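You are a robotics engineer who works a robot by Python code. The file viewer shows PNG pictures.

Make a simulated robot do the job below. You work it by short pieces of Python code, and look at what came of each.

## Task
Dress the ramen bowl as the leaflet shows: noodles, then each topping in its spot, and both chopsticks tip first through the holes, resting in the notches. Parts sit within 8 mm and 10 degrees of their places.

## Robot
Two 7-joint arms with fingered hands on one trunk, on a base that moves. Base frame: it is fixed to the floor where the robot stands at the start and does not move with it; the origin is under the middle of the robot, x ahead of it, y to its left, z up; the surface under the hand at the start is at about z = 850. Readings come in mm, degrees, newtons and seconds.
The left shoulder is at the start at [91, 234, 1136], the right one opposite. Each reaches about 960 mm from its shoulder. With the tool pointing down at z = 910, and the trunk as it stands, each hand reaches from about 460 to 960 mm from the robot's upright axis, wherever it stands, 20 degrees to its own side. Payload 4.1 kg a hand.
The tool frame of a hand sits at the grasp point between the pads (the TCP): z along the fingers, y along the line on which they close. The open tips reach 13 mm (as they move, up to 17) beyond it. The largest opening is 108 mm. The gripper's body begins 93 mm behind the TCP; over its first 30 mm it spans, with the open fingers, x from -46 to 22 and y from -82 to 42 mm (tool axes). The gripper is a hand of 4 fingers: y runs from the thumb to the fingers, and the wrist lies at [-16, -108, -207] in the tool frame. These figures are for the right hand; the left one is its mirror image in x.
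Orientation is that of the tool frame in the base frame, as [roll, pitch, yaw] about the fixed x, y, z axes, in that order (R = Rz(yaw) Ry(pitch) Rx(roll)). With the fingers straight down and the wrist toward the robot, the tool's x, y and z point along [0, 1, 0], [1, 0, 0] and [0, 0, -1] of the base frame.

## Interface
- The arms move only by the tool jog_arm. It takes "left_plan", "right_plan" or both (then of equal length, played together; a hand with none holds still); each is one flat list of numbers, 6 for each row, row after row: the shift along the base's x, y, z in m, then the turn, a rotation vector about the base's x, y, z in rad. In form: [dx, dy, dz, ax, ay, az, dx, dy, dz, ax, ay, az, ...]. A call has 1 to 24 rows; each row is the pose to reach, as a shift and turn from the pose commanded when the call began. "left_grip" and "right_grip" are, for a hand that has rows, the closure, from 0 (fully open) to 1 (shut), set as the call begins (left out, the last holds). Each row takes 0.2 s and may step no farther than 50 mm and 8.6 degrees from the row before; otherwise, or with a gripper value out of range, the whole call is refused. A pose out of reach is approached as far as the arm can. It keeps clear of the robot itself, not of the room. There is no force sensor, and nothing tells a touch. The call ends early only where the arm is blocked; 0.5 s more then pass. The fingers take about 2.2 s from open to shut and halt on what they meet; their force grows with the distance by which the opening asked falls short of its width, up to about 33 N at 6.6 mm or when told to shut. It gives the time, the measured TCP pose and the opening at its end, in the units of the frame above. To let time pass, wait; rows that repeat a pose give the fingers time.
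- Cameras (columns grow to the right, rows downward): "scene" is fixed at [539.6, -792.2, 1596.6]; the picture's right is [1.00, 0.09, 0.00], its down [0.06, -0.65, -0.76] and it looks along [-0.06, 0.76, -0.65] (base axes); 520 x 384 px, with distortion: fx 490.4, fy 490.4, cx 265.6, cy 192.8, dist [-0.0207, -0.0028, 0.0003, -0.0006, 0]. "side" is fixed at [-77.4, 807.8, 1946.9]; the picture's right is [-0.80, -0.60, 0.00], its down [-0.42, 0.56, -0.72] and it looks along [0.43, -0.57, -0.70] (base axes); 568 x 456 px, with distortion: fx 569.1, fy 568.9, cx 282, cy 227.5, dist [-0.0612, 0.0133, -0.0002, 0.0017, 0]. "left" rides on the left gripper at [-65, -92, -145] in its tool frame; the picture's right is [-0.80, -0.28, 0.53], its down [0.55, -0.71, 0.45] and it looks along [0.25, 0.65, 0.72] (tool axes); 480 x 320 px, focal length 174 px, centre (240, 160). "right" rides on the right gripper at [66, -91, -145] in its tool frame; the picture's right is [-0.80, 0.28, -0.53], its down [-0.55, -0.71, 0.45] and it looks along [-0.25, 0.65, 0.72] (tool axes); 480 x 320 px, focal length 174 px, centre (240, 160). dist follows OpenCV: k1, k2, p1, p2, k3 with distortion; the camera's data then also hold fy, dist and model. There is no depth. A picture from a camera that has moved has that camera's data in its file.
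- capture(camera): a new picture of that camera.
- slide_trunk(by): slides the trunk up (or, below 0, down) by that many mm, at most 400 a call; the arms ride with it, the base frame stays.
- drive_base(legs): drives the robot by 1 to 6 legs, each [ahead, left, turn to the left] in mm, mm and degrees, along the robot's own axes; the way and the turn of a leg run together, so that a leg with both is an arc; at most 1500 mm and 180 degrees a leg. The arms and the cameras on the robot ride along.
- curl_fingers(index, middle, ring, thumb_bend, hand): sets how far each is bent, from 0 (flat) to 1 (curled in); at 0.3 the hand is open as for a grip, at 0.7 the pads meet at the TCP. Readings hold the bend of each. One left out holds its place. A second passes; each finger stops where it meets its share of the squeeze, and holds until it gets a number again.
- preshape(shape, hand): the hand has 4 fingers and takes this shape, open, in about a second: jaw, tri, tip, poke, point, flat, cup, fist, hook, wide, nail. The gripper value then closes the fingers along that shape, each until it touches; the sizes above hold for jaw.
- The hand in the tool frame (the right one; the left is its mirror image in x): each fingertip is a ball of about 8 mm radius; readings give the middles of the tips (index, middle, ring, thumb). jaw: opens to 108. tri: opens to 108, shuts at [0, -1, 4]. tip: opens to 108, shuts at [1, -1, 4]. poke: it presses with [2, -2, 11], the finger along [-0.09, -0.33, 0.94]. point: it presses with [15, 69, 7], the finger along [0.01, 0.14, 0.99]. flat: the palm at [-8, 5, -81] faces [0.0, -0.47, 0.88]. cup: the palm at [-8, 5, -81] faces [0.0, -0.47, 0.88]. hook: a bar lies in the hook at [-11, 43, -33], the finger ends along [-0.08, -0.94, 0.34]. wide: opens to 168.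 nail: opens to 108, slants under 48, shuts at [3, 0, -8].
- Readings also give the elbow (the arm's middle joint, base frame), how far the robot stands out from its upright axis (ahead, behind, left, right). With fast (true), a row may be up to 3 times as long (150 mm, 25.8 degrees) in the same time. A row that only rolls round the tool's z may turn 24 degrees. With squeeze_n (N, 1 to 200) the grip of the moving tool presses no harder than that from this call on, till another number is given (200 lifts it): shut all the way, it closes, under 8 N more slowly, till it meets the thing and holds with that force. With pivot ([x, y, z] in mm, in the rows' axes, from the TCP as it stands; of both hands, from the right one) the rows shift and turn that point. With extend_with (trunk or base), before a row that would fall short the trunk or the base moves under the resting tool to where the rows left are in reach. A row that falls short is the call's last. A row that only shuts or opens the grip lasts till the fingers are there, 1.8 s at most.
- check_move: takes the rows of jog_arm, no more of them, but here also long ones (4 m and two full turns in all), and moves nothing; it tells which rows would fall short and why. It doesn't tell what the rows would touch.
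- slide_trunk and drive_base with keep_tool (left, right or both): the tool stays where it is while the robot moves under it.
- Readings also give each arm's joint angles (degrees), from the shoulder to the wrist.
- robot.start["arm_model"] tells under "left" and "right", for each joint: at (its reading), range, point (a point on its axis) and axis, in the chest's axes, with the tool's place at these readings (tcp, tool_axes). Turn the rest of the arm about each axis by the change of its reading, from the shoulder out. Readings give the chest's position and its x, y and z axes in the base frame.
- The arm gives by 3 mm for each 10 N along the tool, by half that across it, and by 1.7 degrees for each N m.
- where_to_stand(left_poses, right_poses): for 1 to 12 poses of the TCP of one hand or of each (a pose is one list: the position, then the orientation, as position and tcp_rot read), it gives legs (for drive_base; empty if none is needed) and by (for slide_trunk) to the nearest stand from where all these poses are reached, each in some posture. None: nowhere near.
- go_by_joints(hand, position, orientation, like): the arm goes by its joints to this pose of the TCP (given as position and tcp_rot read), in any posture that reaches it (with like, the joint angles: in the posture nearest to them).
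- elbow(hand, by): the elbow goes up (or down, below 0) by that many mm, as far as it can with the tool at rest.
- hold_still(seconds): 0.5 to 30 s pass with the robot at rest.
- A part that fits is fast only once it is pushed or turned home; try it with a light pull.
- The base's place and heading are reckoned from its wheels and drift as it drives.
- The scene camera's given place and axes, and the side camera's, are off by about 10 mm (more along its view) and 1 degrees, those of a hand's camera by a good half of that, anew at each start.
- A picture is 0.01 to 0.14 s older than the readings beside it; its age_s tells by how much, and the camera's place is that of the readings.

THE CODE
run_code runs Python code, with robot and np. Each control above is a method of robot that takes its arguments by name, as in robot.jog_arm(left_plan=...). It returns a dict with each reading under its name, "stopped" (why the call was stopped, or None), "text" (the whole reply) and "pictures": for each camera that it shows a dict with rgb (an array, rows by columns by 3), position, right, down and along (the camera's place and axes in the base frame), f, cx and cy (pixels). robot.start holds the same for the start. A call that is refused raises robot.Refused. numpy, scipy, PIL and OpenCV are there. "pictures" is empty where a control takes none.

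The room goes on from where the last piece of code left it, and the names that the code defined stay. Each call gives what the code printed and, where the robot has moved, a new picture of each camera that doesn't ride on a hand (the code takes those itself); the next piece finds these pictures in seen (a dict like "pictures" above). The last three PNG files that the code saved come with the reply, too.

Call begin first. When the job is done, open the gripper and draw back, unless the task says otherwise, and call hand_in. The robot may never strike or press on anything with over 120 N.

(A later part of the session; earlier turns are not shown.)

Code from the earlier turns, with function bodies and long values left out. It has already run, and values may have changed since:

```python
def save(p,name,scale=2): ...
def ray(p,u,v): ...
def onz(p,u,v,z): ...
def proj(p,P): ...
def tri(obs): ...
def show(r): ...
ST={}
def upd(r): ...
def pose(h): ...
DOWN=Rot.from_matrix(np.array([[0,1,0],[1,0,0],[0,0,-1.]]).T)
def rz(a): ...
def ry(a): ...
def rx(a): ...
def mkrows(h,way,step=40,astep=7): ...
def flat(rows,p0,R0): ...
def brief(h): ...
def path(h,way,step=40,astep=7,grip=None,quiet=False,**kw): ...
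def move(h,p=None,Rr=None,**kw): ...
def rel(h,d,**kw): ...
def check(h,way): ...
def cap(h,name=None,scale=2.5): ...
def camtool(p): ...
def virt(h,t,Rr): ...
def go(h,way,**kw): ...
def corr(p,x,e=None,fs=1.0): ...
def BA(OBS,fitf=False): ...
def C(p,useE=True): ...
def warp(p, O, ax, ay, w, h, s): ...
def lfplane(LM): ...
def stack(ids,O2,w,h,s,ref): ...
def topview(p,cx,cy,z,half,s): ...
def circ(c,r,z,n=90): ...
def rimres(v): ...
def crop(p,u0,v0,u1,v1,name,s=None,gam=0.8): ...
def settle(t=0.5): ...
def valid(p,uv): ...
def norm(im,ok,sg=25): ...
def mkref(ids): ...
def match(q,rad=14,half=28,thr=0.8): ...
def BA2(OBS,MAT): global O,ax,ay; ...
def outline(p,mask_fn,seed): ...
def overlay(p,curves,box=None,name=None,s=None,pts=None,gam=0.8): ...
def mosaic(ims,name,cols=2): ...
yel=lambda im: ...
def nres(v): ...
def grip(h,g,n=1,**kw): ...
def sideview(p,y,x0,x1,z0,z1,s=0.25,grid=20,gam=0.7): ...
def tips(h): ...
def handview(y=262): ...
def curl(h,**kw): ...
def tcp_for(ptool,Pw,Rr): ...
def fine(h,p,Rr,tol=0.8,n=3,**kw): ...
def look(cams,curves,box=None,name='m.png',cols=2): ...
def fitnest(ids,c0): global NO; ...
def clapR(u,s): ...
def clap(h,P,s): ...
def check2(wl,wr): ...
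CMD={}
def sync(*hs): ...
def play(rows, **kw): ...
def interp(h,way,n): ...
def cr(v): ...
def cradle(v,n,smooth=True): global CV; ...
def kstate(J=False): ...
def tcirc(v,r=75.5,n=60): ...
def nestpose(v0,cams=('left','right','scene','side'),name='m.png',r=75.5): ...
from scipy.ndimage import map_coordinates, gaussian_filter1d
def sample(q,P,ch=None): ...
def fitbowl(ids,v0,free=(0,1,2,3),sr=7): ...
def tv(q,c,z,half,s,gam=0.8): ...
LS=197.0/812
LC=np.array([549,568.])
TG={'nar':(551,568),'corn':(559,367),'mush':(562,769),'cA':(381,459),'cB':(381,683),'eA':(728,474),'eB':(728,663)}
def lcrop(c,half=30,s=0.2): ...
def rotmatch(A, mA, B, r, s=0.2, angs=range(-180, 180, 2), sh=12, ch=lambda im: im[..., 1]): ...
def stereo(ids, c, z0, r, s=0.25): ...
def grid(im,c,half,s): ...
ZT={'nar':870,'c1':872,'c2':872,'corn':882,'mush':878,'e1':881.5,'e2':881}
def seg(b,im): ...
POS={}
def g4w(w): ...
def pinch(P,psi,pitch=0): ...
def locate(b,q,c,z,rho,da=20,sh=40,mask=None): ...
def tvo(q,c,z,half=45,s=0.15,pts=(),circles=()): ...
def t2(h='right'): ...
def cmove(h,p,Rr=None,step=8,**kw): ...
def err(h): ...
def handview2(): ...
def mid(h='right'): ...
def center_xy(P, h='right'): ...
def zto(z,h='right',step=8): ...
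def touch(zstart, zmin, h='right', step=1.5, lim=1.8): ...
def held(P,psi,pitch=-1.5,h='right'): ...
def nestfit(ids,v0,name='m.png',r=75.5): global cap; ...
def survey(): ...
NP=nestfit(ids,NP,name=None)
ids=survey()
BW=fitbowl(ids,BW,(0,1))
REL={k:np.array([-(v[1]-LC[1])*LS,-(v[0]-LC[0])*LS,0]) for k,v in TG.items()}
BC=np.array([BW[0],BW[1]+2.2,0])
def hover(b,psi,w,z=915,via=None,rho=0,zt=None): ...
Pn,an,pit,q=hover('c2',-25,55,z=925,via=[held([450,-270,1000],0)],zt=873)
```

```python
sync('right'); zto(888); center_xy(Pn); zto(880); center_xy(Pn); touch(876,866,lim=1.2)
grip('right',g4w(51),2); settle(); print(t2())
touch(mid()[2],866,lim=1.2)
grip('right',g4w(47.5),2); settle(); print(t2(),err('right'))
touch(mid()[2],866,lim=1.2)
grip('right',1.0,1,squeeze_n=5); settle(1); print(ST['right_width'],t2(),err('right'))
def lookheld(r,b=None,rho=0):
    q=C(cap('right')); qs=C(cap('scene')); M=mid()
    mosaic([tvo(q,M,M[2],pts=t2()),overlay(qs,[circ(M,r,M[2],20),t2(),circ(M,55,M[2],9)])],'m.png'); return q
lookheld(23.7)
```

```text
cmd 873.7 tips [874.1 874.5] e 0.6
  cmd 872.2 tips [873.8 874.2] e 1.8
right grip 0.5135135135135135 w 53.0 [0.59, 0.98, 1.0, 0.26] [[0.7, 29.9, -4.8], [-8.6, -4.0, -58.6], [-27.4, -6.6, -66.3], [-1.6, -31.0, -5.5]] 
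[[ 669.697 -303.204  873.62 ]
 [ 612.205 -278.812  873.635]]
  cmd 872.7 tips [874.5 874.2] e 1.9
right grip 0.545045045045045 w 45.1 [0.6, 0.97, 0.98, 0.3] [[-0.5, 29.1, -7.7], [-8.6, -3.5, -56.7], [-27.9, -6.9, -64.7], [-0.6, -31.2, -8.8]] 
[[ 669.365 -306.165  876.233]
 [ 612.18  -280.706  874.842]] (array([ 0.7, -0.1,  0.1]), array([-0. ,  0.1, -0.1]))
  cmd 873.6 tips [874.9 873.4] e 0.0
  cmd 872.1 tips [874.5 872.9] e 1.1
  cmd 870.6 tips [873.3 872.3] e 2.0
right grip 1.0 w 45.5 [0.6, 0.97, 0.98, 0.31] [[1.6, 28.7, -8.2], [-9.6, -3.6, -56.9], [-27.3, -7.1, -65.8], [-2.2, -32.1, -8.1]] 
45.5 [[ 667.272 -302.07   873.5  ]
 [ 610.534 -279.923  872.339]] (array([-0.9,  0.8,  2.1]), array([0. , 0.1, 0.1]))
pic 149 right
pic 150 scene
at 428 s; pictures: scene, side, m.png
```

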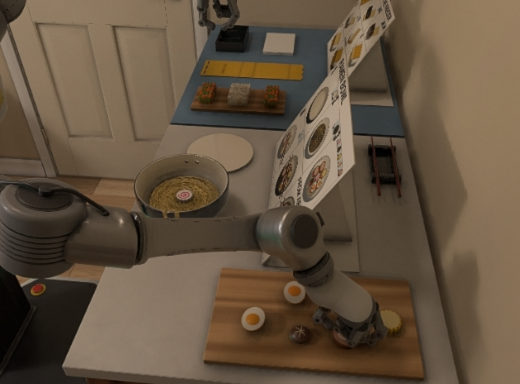

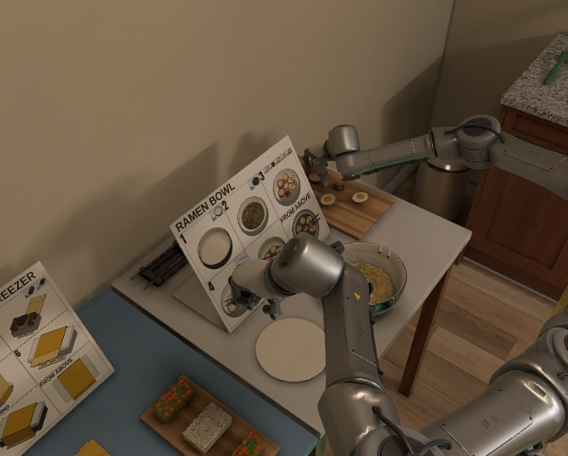

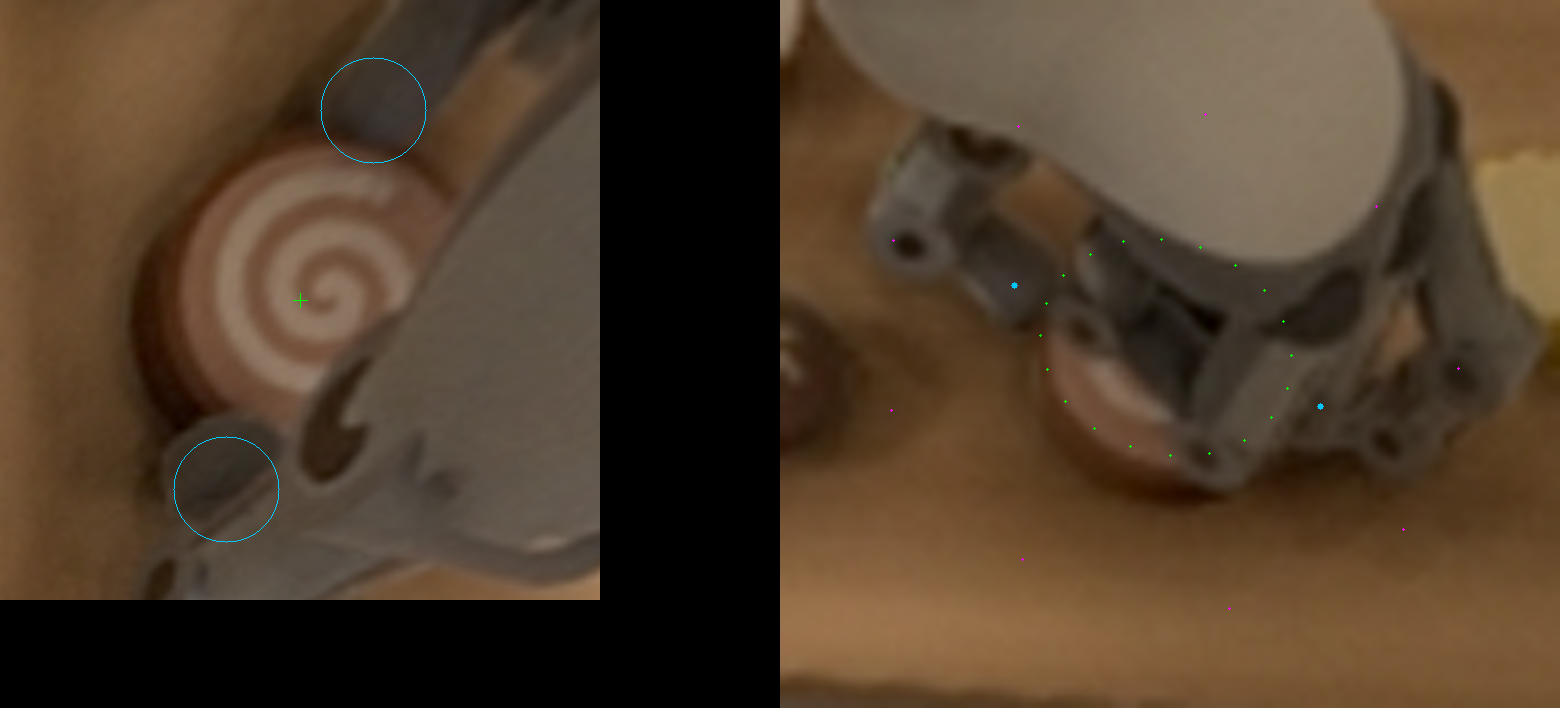

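```python
cmove('right',CMD['right'][0]+[0,0,16],step=5); print(ST['right_width']); settle(2); print(ST['right_width'],t2(),err('right'))
lookheld(23.7)
```

```text
45.7
46.4 [[ 667.746 -302.196  886.247]
 [ 611.528 -279.624  885.191]] (array([-0.4,  0.7, -1.2]), array([-0.1,  0. ,  0. ]))
pic 151 right
pic 152 scene
at 432 s; pictures: scene, side, m.png
```

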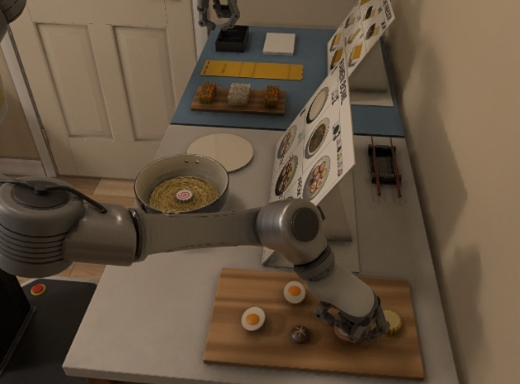

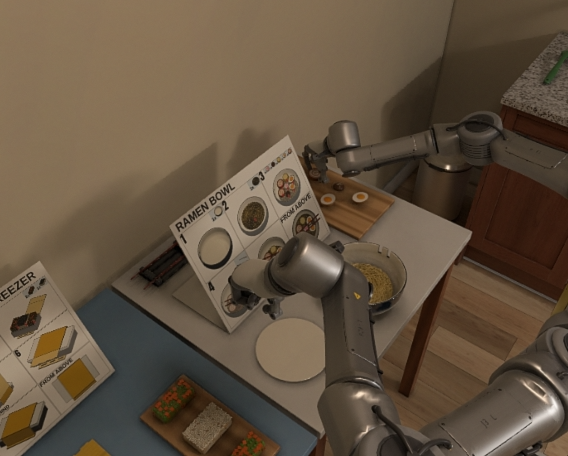

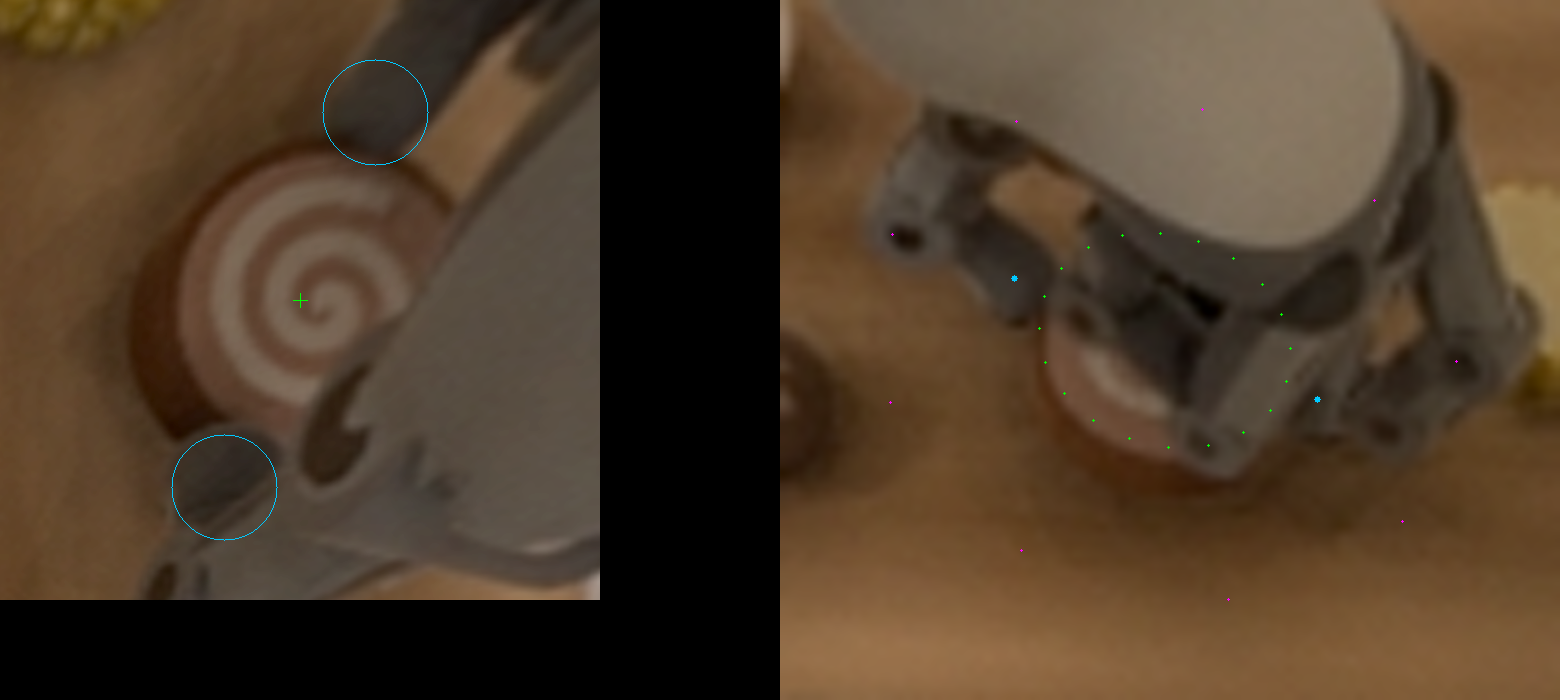

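```python
TGT=BC+REL['cA']; off=np.array([0,-2.7,0]); psi=-18
go('right',[held([640,-292,965],-25,pit),held([460,-260,975],-20,pit),held([TGT[0],TGT[1],975],psi,pit),held([TGT[0],TGT[1]+2,925],psi,pit)],step=25,astep=4); settle(); print(ST['right_width'])
sync('right'); zto(912); center_xy(TGT-off)
q=C(cap('right')); fitbowl([q['id']],BW,(0,1)); print(mid(),TGT)
mosaic([tvo(q,TGT,mid()[2]+1,pts=t2(),circles=[(TGT,23.7)]),tvo(q,BC,903.5,half=100,s=0.3,circles=[(BC,18)])],'m.png')
```

```text
right t 438.4 [327.5, 43.1, 916.9] [178.9, 0.0, 72.2] w 44.8 J [82.6, 26.4, -91.0, 117.9, 46.7, -99.3, 128.8] elb [239.4, -278.6, 1185.2] chest [-229.1, 1.5, 1204.2]  
44.5
pic 153 right
bowl [296.9  -1.5  97.2 943. ] 9 0.97
[325.017  41.984 911.937] [325.892  40.002   0.   ]
at 442 s; pictures: scene, side, m.png
```

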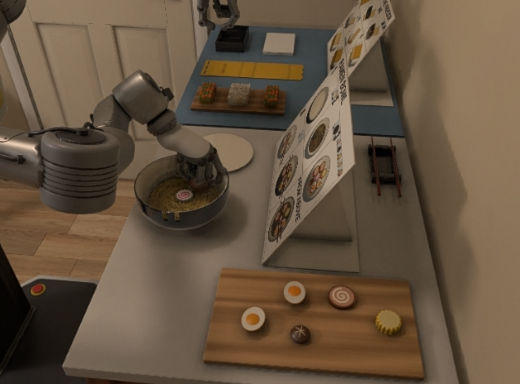

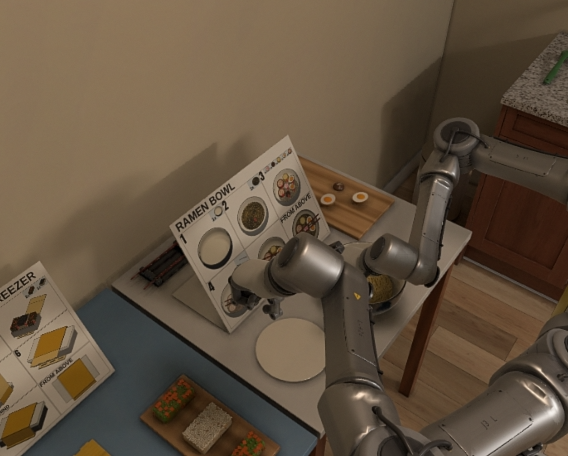

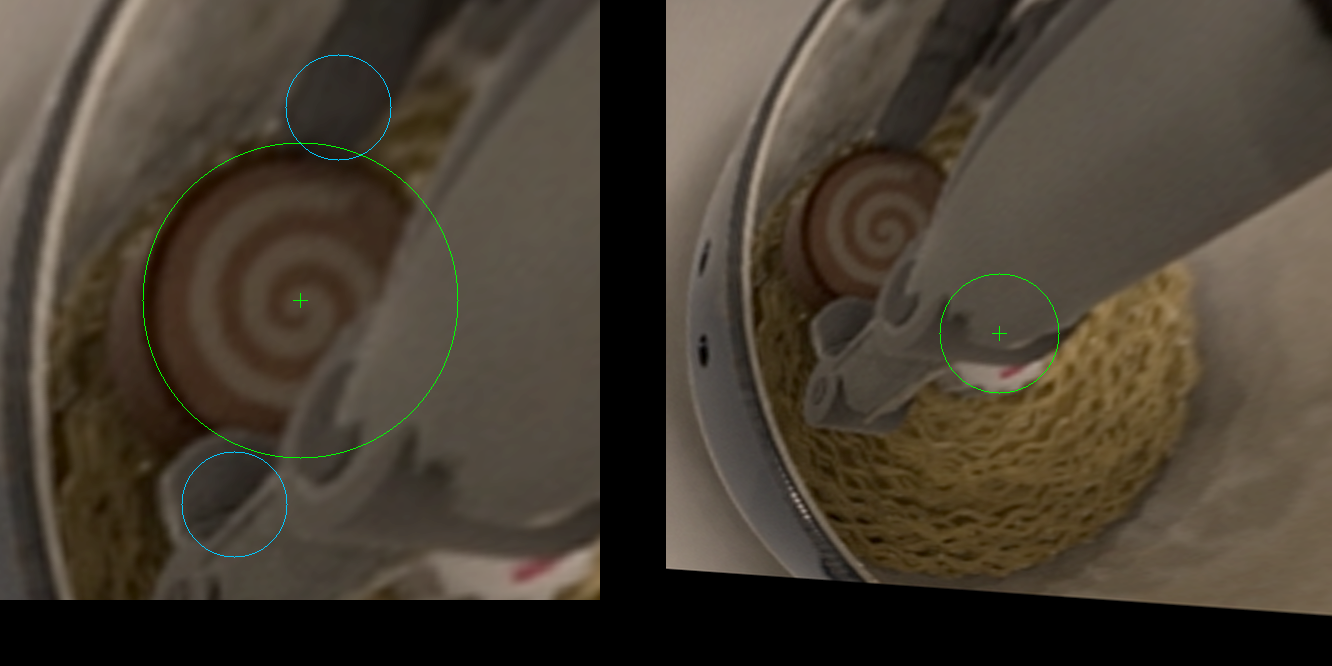

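```python
def release(w,up=2.0):
    cmove('right',CMD['right'][0]+[0,0,up]); grip('right',g4w(w),3); settle(); print(t2(),err('right'))
    cmove('right',CMD['right'][0]+[0,0,12],step=3); cmove('right',CMD['right'][0]+[0,0,70],step=20)
PLACED={'nar':('nar',903.5,-32)}
RR={'nar':18,'c1':23.7,'c2':23.7,'e1':20,'e2':20,'mush':16.5,'corn':21}
def report(ids):
    global BW,BC
    ims=[]; BW=fitbowl(ids,BW,(0,1)); BC=np.array([BW[0],BW[1]+2.2,0]); res={}
    for i in ids:
        b=fitbowl([i],BW,(0,1)); c=np.array([b[0],b[1]+2.2,0])
        for k,(t,z,rho) in PLACED.items():
            P,an,sc=locate(k,C(i),c+REL[t],z,rho); res.setdefault(k,[]).append(np.r_[(P-c-REL[t])[:2],an-rho,sc])
        ims.append(tvo(C(i),c,905,half=100,s=0.26,circles=[(c+REL[t],RR[k]) for k,(t,z,rho) in PLACED.items()]))
    for k in res: print('ERR',k,np.round(res[k],1).tolist())
    mosaic(ims,'m.png'); return res
touch(906,896,lim=1.2); release(53)
PLACED['c2']=('cA',904,5)
res=report(survey())
```

```text
cmd 903.3 tips [903.2 903.3] e -0.1
  cmd 901.8 tips [903.2 903.4] e 1.4
right grip 0.4954954954954955 w 53.3 [0.56, 1.0, 1.0, 0.35] [[1.0, 33.1, -5.6], [-8.8, -3.5, -62.0], [-27.3, -4.8, -70.1], [-3.1, -39.8, -6.0]] 
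[[359.146  32.032 904.993]
 [288.657  50.602 903.454]] (array([ 0.5, -1.7,  1.8]), array([ 0.2, -0.2, -0.1]))
pic 154 right
pic 155 right
bowl [303.2  -3.5  97.2 943. ] 147 0.49
bowl [303.6  -3.3  97.2 943. ] 85 0.47
locate nar right [304.6  -0.4 903.5] rot -30.0 score 0.97
locate c2 right [327.8  37.4 904. ] rot 7.0 score 0.97
bowl [302.7  -3.9  97.2 943. ] 61 0.23
locate nar right [303.3  -1.  903.5] rot -30.0 score 0.96
locate c2 right [326.8  36.9 904. ] rot 5.0 score 0.97
ERR nar [[1.0, 1.2, 2.0, 1.0], [0.6, 1.2, 2.0, 1.0]]
ERR c2 [[-2.2, -2.2, 2.0, 1.0], [-2.4, -2.2, 0.0, 1.0]]
at 455 s; pictures: scene, side, m.png
```

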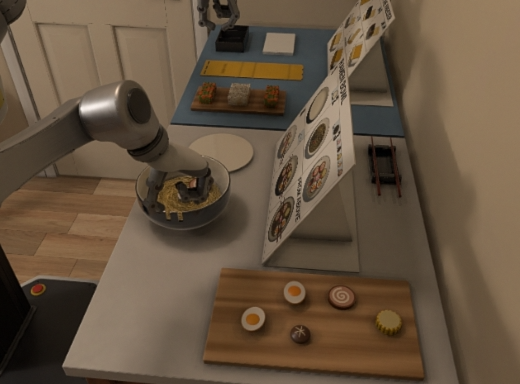

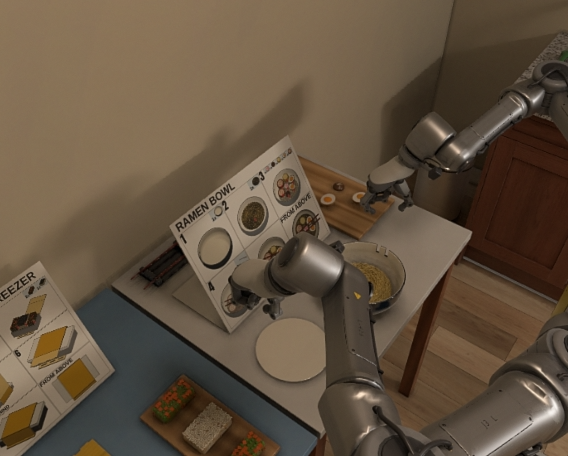

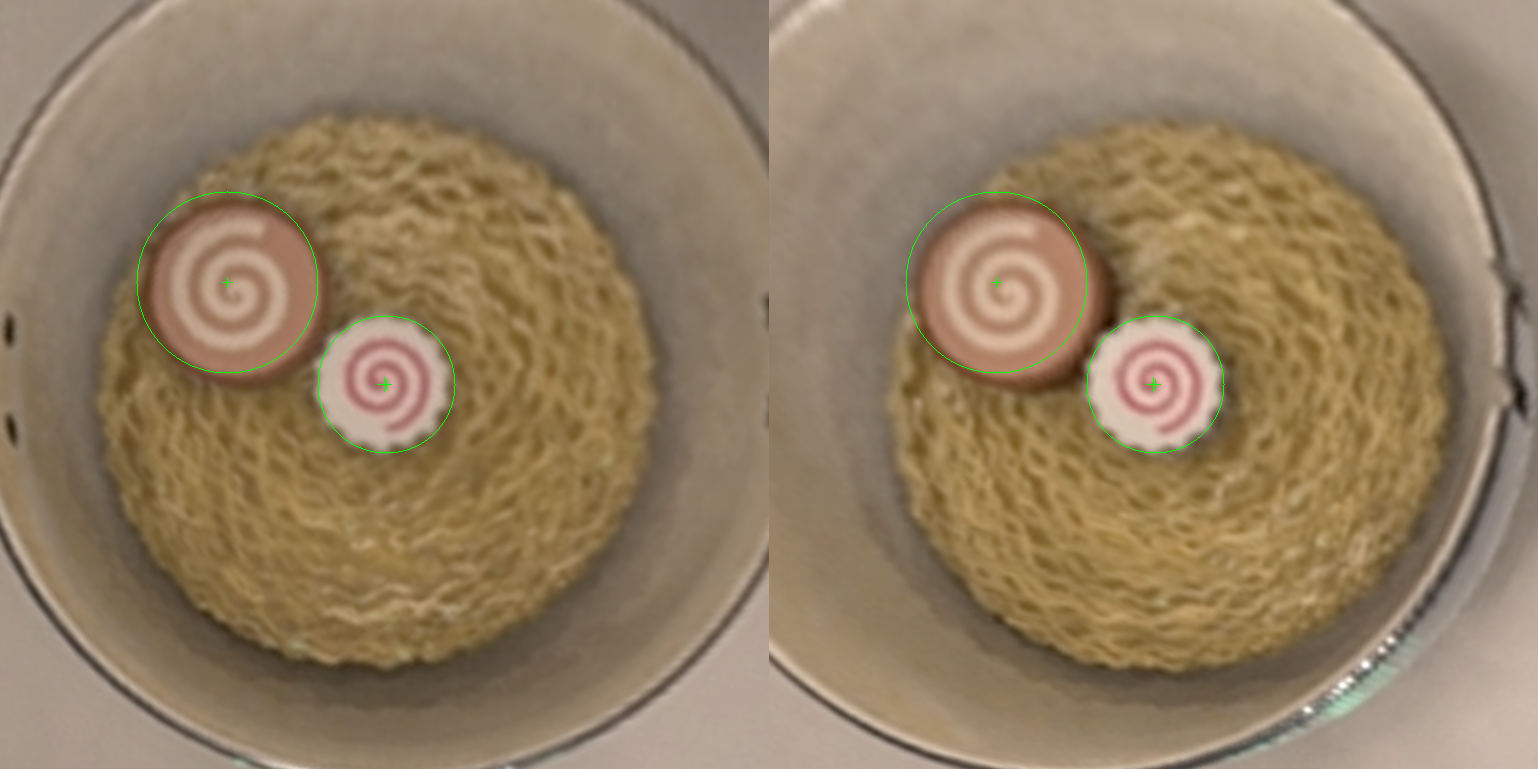

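```python
go('right',[([320,-150,1060],rz(10)*DOWN)])
r=upd(robot.drive_base(legs=[[105,-140,0]])); print(ST['robot x, y, heading'],ST['stopped']); settle()
def bowlyaw(i,b):
    q=C(i); a=np.radians(np.arange(70,110,0.2)); zs=np.arange(918,930,1.)
    P=np.stack([b[0]+93.2*np.cos(a)[:,None]+0*zs,b[1]+93.2*np.sin(a)[:,None]+0*zs,0*a[:,None]+zs],-1)
    I,ok=sample(q,P); d=I.min(1); d=np.median(d)-d; d=gaussian_filter1d(np.clip(d,0,None),3)
    k=int(round(np.degrees(2*np.arcsin(12/93.2))/0.2)); s=d[:-k]+d[k:]; j=np.argmax(s)
    return np.degrees(a[j])+k*0.1-90
BYAW=0
def tgt(t,b=None,yaw=None):
    b=BW if b is None else b; yaw=BYAW if yaw is None else yaw
    return np.array([b[0],b[1],0])+rz(yaw).apply(REL[t]+[0,2.2,0])
def report(ids):
    global BW,BYAW
    ims=[]; BW=fitbowl(ids,BW,(0,1)); res={}; bs=[fitbowl([i],BW,(0,1)) for i in ids]
    ys=[bowlyaw(i,b) for i,b in zip(ids,bs)]; BYAW=float(np.mean(ys)); print('bowl yaw',np.round(ys,1))
    for i,b in zip(ids,bs):
        for k,(t,z,rho) in PLACED.items():
            P,an,sc=locate(k,C(i),tgt(t,b),z,rho+BYAW); res.setdefault(k,[]).append(np.r_[(P-tgt(t,b))[:2],an-rho-BYAW,sc])
        ims.append(tvo(C(i),b,905,half=100,s=0.26,circles=[(tgt(t,b),RR[k]) for k,(t,z,rho) in PLACED.items()]))
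    for k in res: print('ERR',k,np.round(res[k],1).tolist())
    mosaic(ims,'m.png'); return res
res=report(survey())
print(check('right',[held([480,-240,1000],40),held([635,-217,872],84)]))
print(check('right',[held([480,-240,1000],0),held([714,-266,875],-10)]))
print(check('right',[held([275,40,903],36),held([250,-3,903],-35),held([275,-45,905],150)]))
```

```text
right t 456.6 [319.5, -150.5, 1060.3] [179.5, -0.2, 100.0] w 54.4 J [80.2, 69.3, -74.4, 140.4, 55.0, -76.4, 85.0] elb [116.0, -514.2, 1269.7] chest [-231.2, 0.6, 1204.8]  
[-128.8, -143.2, 0.2] None
pic 156 right
pic 157 right
bowl [304.9  -6.3  97.2 943. ] 133 0.44
bowl [305.2  -6.3  97.2 943. ] 85 0.25
bowl [303.6  -7.1  97.2 943. ] 47 0.46
bowl yaw [1.6 1.2]
locate nar right [306.   -3.4 903.5] rot -28.599999999999795 score 0.98
locate c2 right [329.4  34.5 904. ] rot 6.400000000000205 score 0.97
locate nar right [304.2  -3.8 903.5] rot -30.599999999999795 score 0.96
locate c2 right [327.6  33.6 904. ] rot 6.400000000000205 score 0.95
ERR nar [[0.8, 1.2, 2.0, 1.0], [0.6, 1.6, 0.0, 1.0]]
ERR c2 [[-1.2, -2.8, 0.0, 1.0], [-1.4, -2.8, 0.0, 1.0]]
every row is in reach
right fingertips at the last pose, as now bent (base frame): [[638.0, -183.0, 871.0], [643.0, -223.0, 916.0], [661.0, -229.0, 925.0], [634.0, -252.0, 870.0]]
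every row is in reach
right fingertips at the last pose, as now bent (base frame): [[749.0, -272.0, 874.0], [708.0, -274.0, 919.0], [701.0, -291.0, 928.0], [680.0, -263.0, 873.0]]
every row is in reach
right fingertips at the last pose, as now bent (base frame): [[245.0, -29.0, 904.0], [284.0, -41.0, 949.0], [297.0, -27.0, 958.0], [307.0, -61.0, 903.0]]
at 464 s; pictures: scene, side, m.png
```

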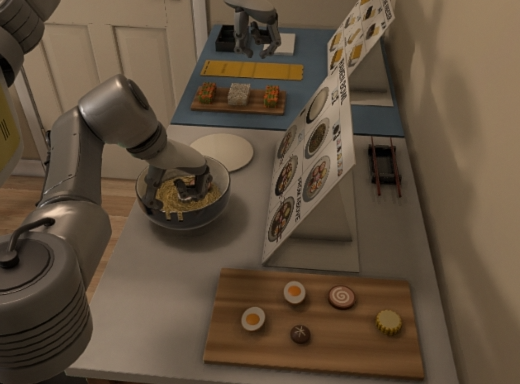

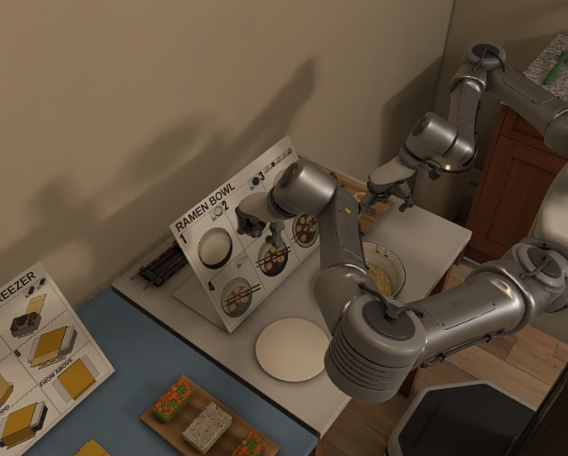

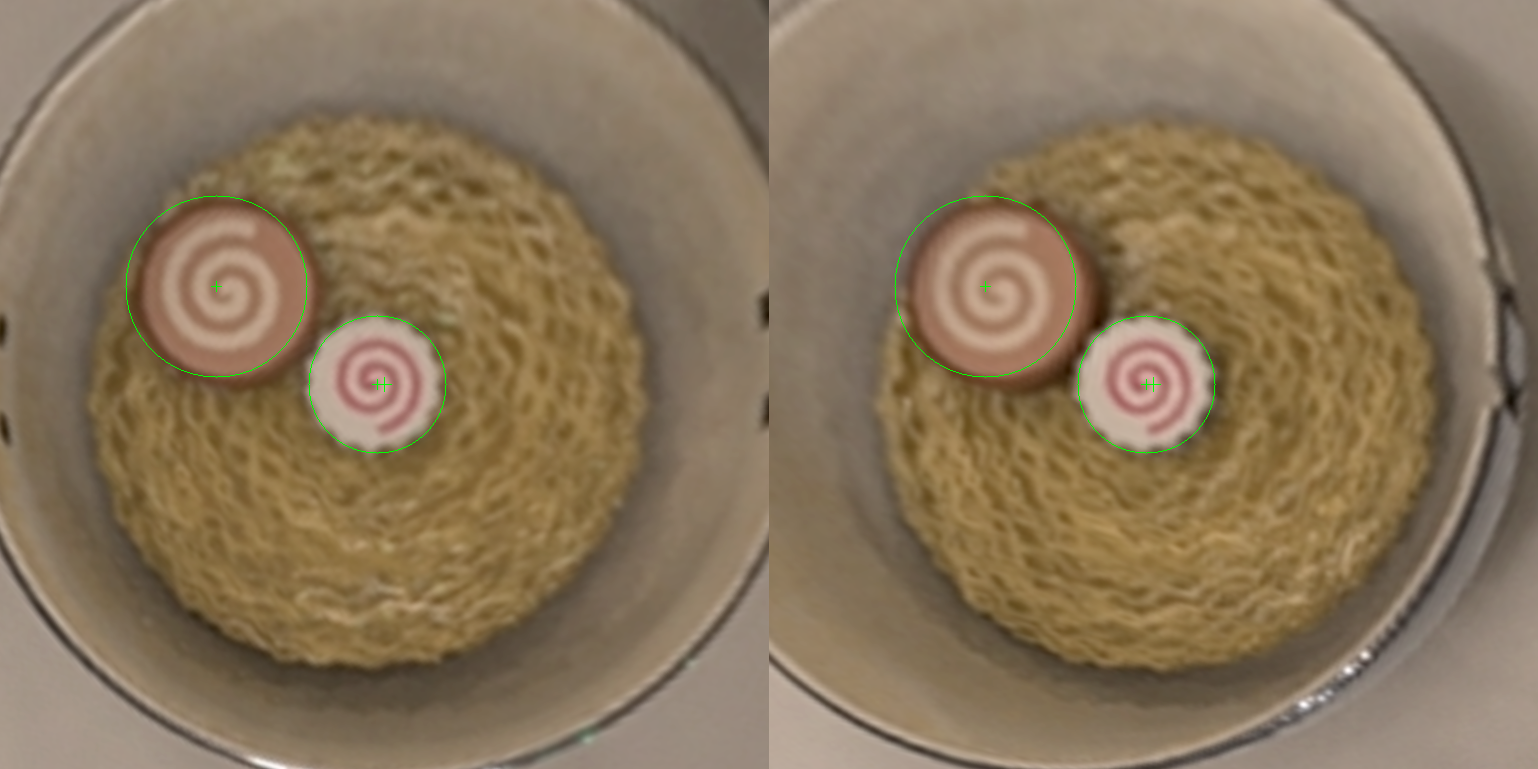

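```python
for k in POS: POS[k]=POS[k]+[1.6,-2.9,0]
Pn,an,pit,q=hover('c1',83,55,z=930,via=[held([480,-240,1000],45)],zt=873.5)
mosaic([tvo(q,Pn,873.5,half=70,s=0.2,pts=t2()),overlay(C(cap('scene')),[circ(Pn,23.7,873,20),t2(),circ(Pn,90,890,9)])],'m.png')
```

```text
right grip 0.4774774774774775 w 56.0 [0.52, 0.93, 0.95, 0.33] [[-0.5, 35.9, -3.0], [-9.4, -4.0, -50.9], [-26.7, -8.4, -60.3], [-2.8, -35.6, -5.0]] 
pitch -1.6022613462709754
right t 468.3 [635.3, -220.5, 924.9] [178.2, -0.1, 173.2] w 56.0 J [76.8, 36.0, -68.6, 63.4, 112.6, -60.0, -50.0] elb [329.5, -490.9, 1177.1] chest [-122.6, -139.8, 1203.8]  
pic 158 right
locate c1 right [ 636.3 -217.2  873.5] rot -2.0 score 0.98
pic 159 scene
at 469 s; pictures: scene, side, m.png
```

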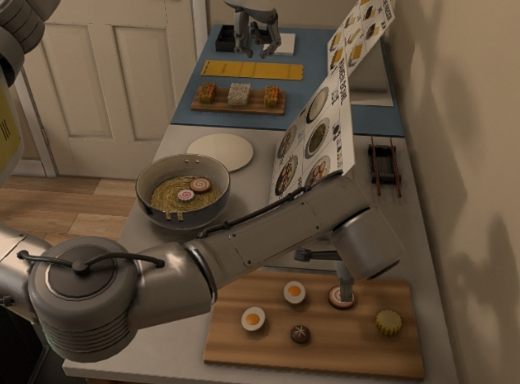

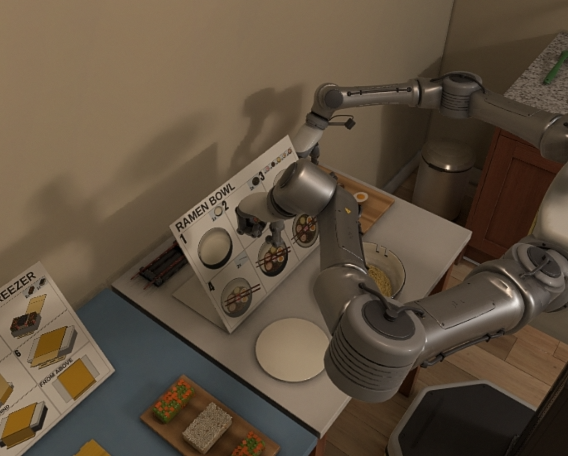

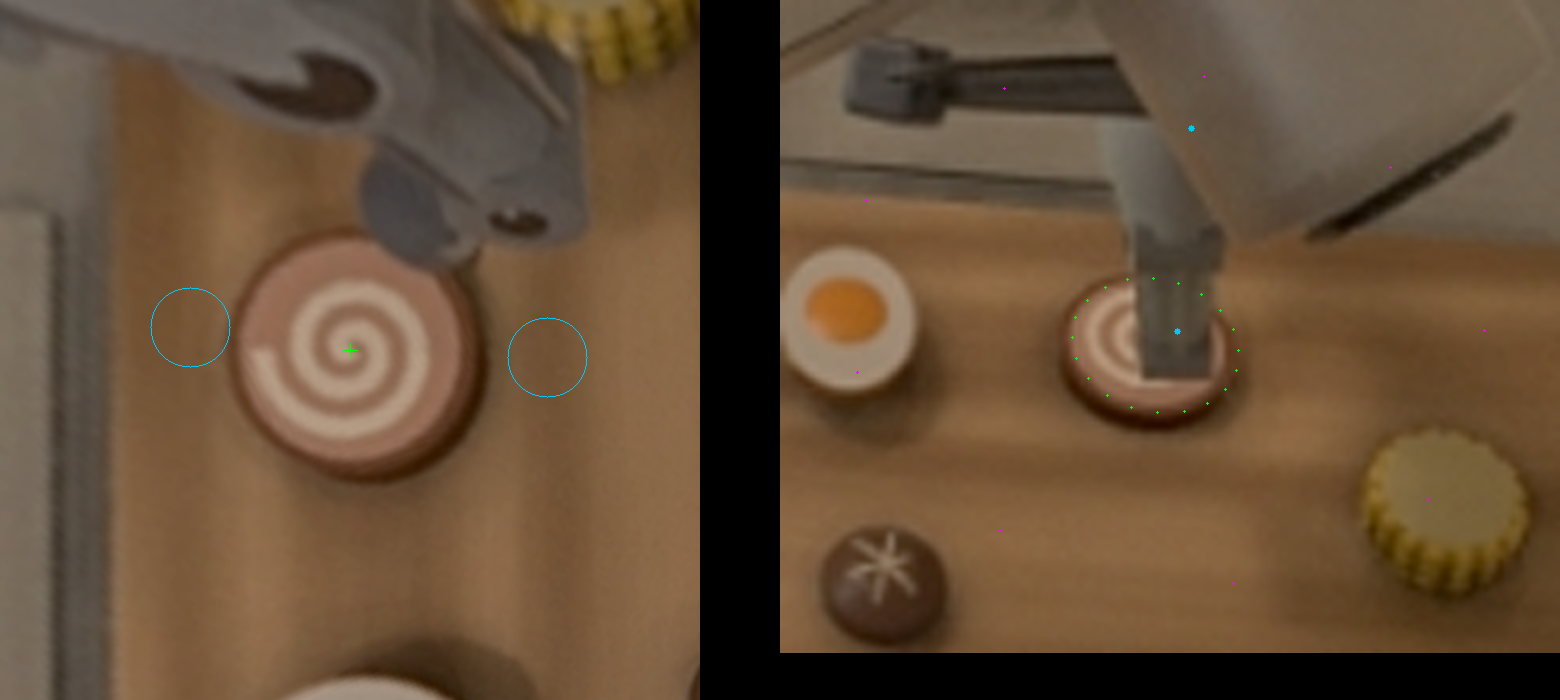

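```python
sync('right'); zto(890); center_xy(Pn); zto(879); center_xy(Pn); touch(876.5,866,lim=1.0)
cmove('right',CMD['right'][0]+[0,0,0.7]); grip('right',g4w(50.5),2); settle(); print(t2()); center_xy(Pn)
touch(mid()[2],866,lim=1.0)
grip('right',1.0,1,squeeze_n=5); settle(0.5); print(ST['right_width'],t2(),err('right'))
touch(mid()[2],866,lim=1.0); print(ST['right_width'],t2())
cmove('right',CMD['right'][0]+[0,0,16],step=5); print(ST['right_width']); settle(2); print(ST['right_width'],t2(),err('right'))
lookheld(23.7)
```

```text
cmd 875.2 tips [874.5 874.3] e -0.8
  cmd 873.7 tips [875.2 875. ] e 1.4
right grip 0.5180180180180181 w 52.7 [0.6, 0.94, 0.96, 0.26] [[1.0, 29.1, -4.6], [-8.4, -4.1, -52.7], [-27.1, -6.6, -62.1], [-2.1, -31.1, -5.2]] 
[[ 637.988 -188.443  879.401]
 [ 634.487 -248.207  877.123]]
  cmd 878.1 tips [879.7 879. ] e 1.3
right grip 1.0 w 40.8 [0.62, 0.97, 0.98, 0.29] [[0.8, 28.0, -8.2], [-8.9, -3.9, -57.2], [-26.9, -7.5, -64.7], [-0.6, -28.9, -9.2]] 
40.8 [[ 637.679 -187.346  879.826]
 [ 632.53  -244.034  879.14 ]] (array([-0.4,  0.2, -0.6]), array([-0.1, -0.2,  0.2]))
  cmd 878.0 tips [879.6 878.9] e 1.3
41.2 [[ 637.779 -187.346  879.626]
 [ 632.63  -244.034  878.94 ]]
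41.0
41.0 [[ 636.965 -189.741  892.661]
 [ 631.94  -244.555  892.437]] (array([-0.9, -0.3, -1.7]), array([ 0.1, -0.1, -0. ]))
pic 160 right
pic 161 scene
at 489 s; pictures: scene, side, m.png
```

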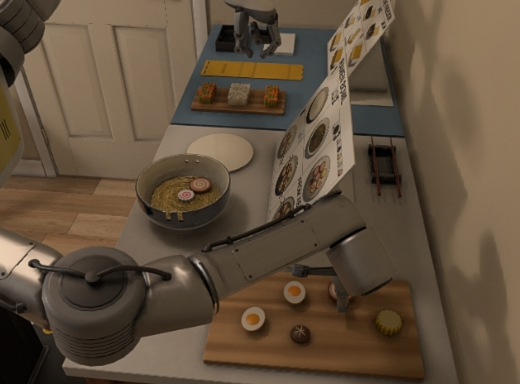

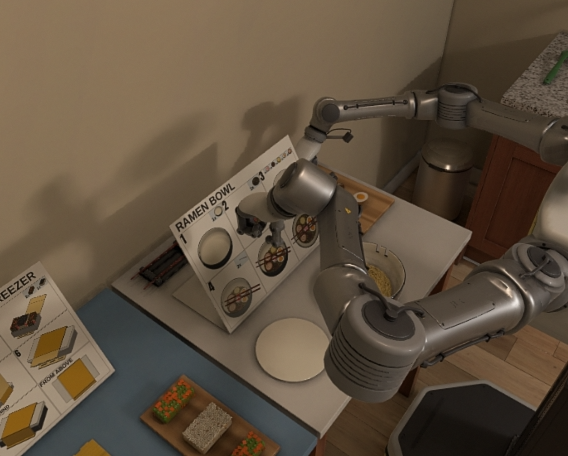

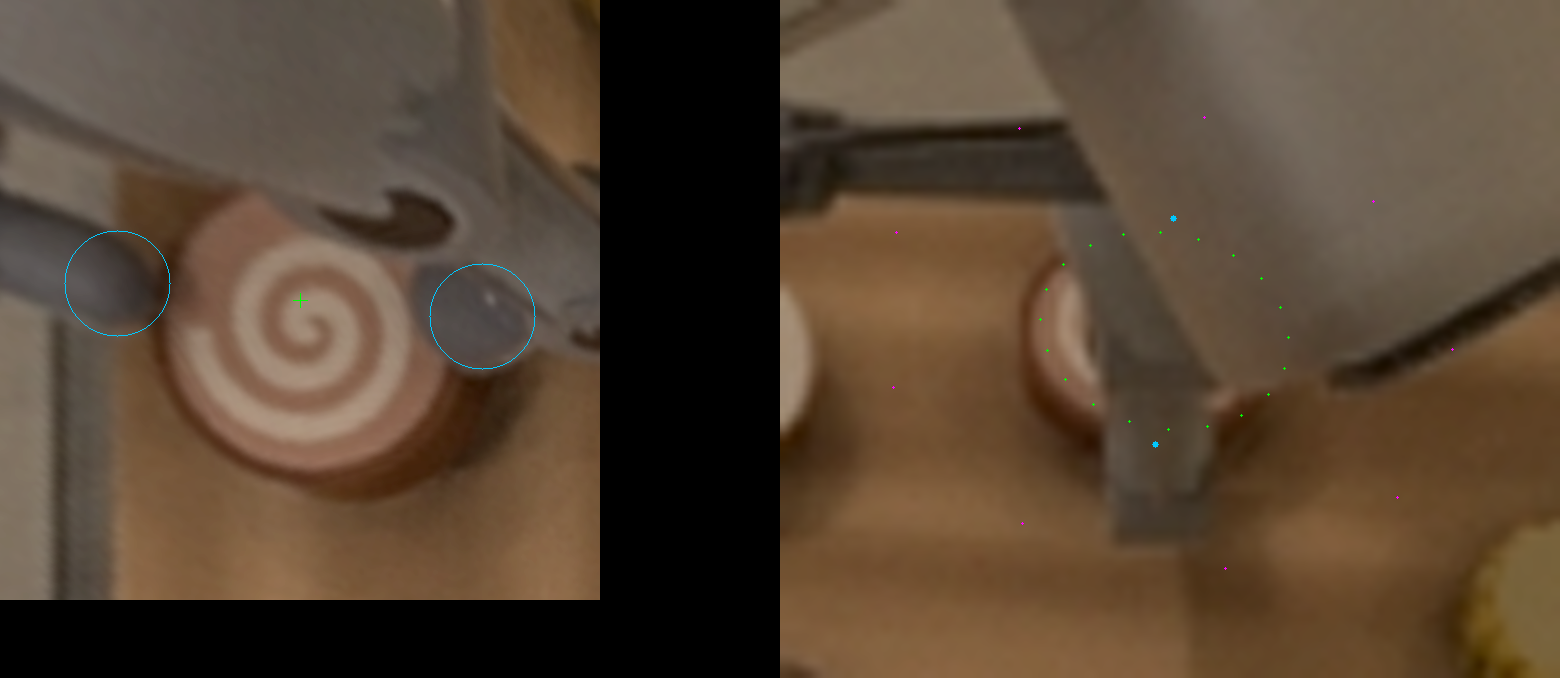

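```python
zto(880.5,step=3); grip('right',g4w(57),3); settle(); cmove('right',CMD['right'][0]+[0,0,50],step=10); settle()
q=C(cap('right')); Pn,an,_=locate('c1',q,Pn,873.5,0)
def down_to(z,press=0.8,n=3):
    # drive the middle of the tips to height z, with at most a light press
    for k in range(n):
        e=err('right')[0][2]; d=mid()[2]-z
        if d<0.6 or e>press+1.5: break
        cmove('right',CMD['right'][0]+[0,0,-min(d+0.3,6)],step=2); settle()
    print('  tips',t2()[:,2].round(1),'err',err('right')[0],'w',ST['right_width'],'mid',mid().round(1))
sync('right'); zto(890); center_xy(Pn); zto(879); center_xy(Pn); down_to(874.5)
grip('right',g4w(52),2); settle(); down_to(874.5)
grip('right',g4w(48.5),2); settle(); down_to(873.5)
lookheld(23.7)
```

```text
right grip 0.4594594594594595 w 58.8 [0.51, 0.93, 0.95, 0.38] [[0.9, 37.2, -1.5], [-9.1, -3.7, -51.1], [-27.1, -7.1, -59.9], [-2.8, -36.8, -4.0]] 
pic 162 right
locate c1 right [ 633.9 -214.6  873.5] rot -2.0 score 0.98
  tips [880.9 881. ] err [-0.2 -2.2  2.6] w 58.8 mid [ 633.9 -214.4  881. ]
right grip 0.5045045045045045 w 53.7 [0.55, 0.93, 0.95, 0.32] [[1.4, 34.1, -5.3], [-9.1, -3.7, -51.1], [-27.1, -7.1, -59.9], [-2.5, -34.2, -6.1]] 
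  tips [883.7 883.2] err [-0.2 -2.2  2.6] w 53.7 mid [ 634.  -215.2  883.5]
right grip 0.536036036036036 w 52.1 [0.6, 0.95, 0.97, 0.31] [[0.6, 28.7, -5.4], [-10.1, -4.8, -55.3], [-27.5, -7.1, -64.5], [-0.5, -29.5, -6.2]] 
  tips [885.8 885.2] err [-0.2 -2.2  2.6] w 49.8 mid [ 633.3 -214.9  885.5]
pic 163 right
pic 164 scene
at 502 s; pictures: scene, side, m.png
```

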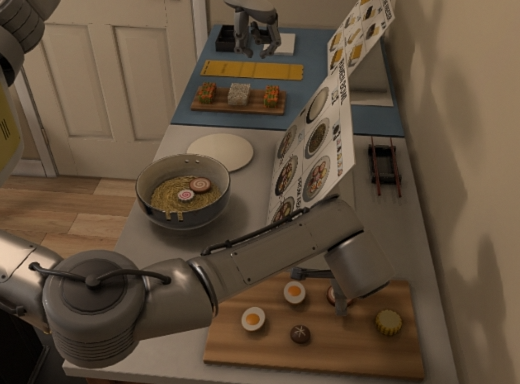

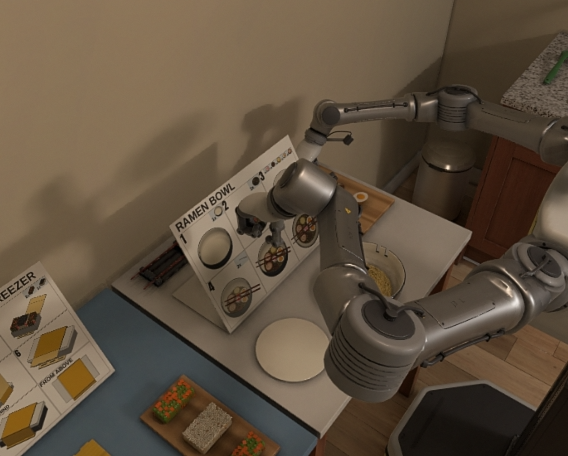

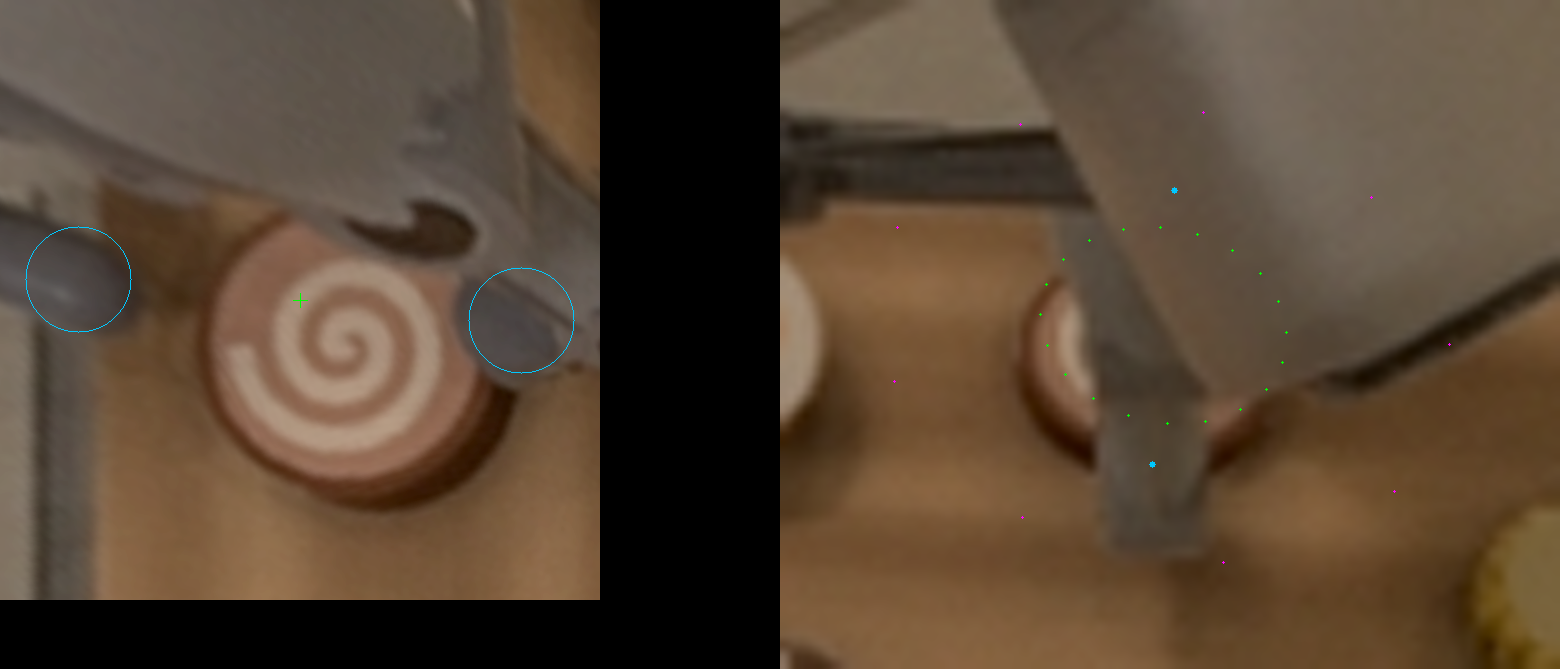

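```python
def down_to(z,n=3,maxpress=2.5):
    # drive the middle of the tips to height z; stop once the tool lags by maxpress
    lag=0
    for k in range(n):
        z0=mid()[2]; d=z0-z
        if d<0.6: break
        st=min(d+0.3,8); cmove('right',CMD['right'][0]+[0,0,-st],step=2); settle()
        lag+=st-(z0-mid()[2])
        if lag>maxpress: break
    print('  tips',t2()[:,2].round(1),'lag',round(lag,1),'w',ST['right_width'],'mid',mid().round(1)); return lag
grip('right',g4w(56),3); settle(); center_xy(Pn); zto(878); center_xy(Pn); down_to(874.5)
grip('right',g4w(52),2); settle(); down_to(874.5)
grip('right',g4w(48),2); settle(); down_to(873.5)
lookheld(23.7)
```

```text
right grip 0.46846846846846846 w 56.6 [0.51, 0.93, 0.95, 0.33] [[-0.4, 36.6, -2.7], [-9.5, -4.1, -50.8], [-26.4, -8.2, -60.4], [-2.9, -36.5, -4.2]] 
  tips [874.7 875.1] lag 1.6 w 57.8 mid [ 634.6 -213.3  874.9]
right grip 0.5045045045045045 w 53.8 [0.57, 0.99, 1.0, 0.31] [[0.9, 30.6, -3.6], [-9.4, -3.7, -61.4], [-27.1, -6.3, -68.0], [-2.0, -31.8, -6.4]] 
  tips [875.2 873.3] lag 0 w 52.4 mid [ 633.7 -215.1  874.3]
right grip 0.5405405405405406 w 51.3 [0.58, 0.99, 1.0, 0.3] [[-0.8, 30.8, -6.0], [-9.0, -3.5, -61.1], [-26.9, -6.3, -69.8], [-2.2, -30.8, -8.4]] 
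  tips [874.4 873.2] lag 0.6 w 49.5 mid [ 633.8 -215.1  873.8]
pic 165 right
pic 166 scene
at 511 s; pictures: scene, side, m.png
```

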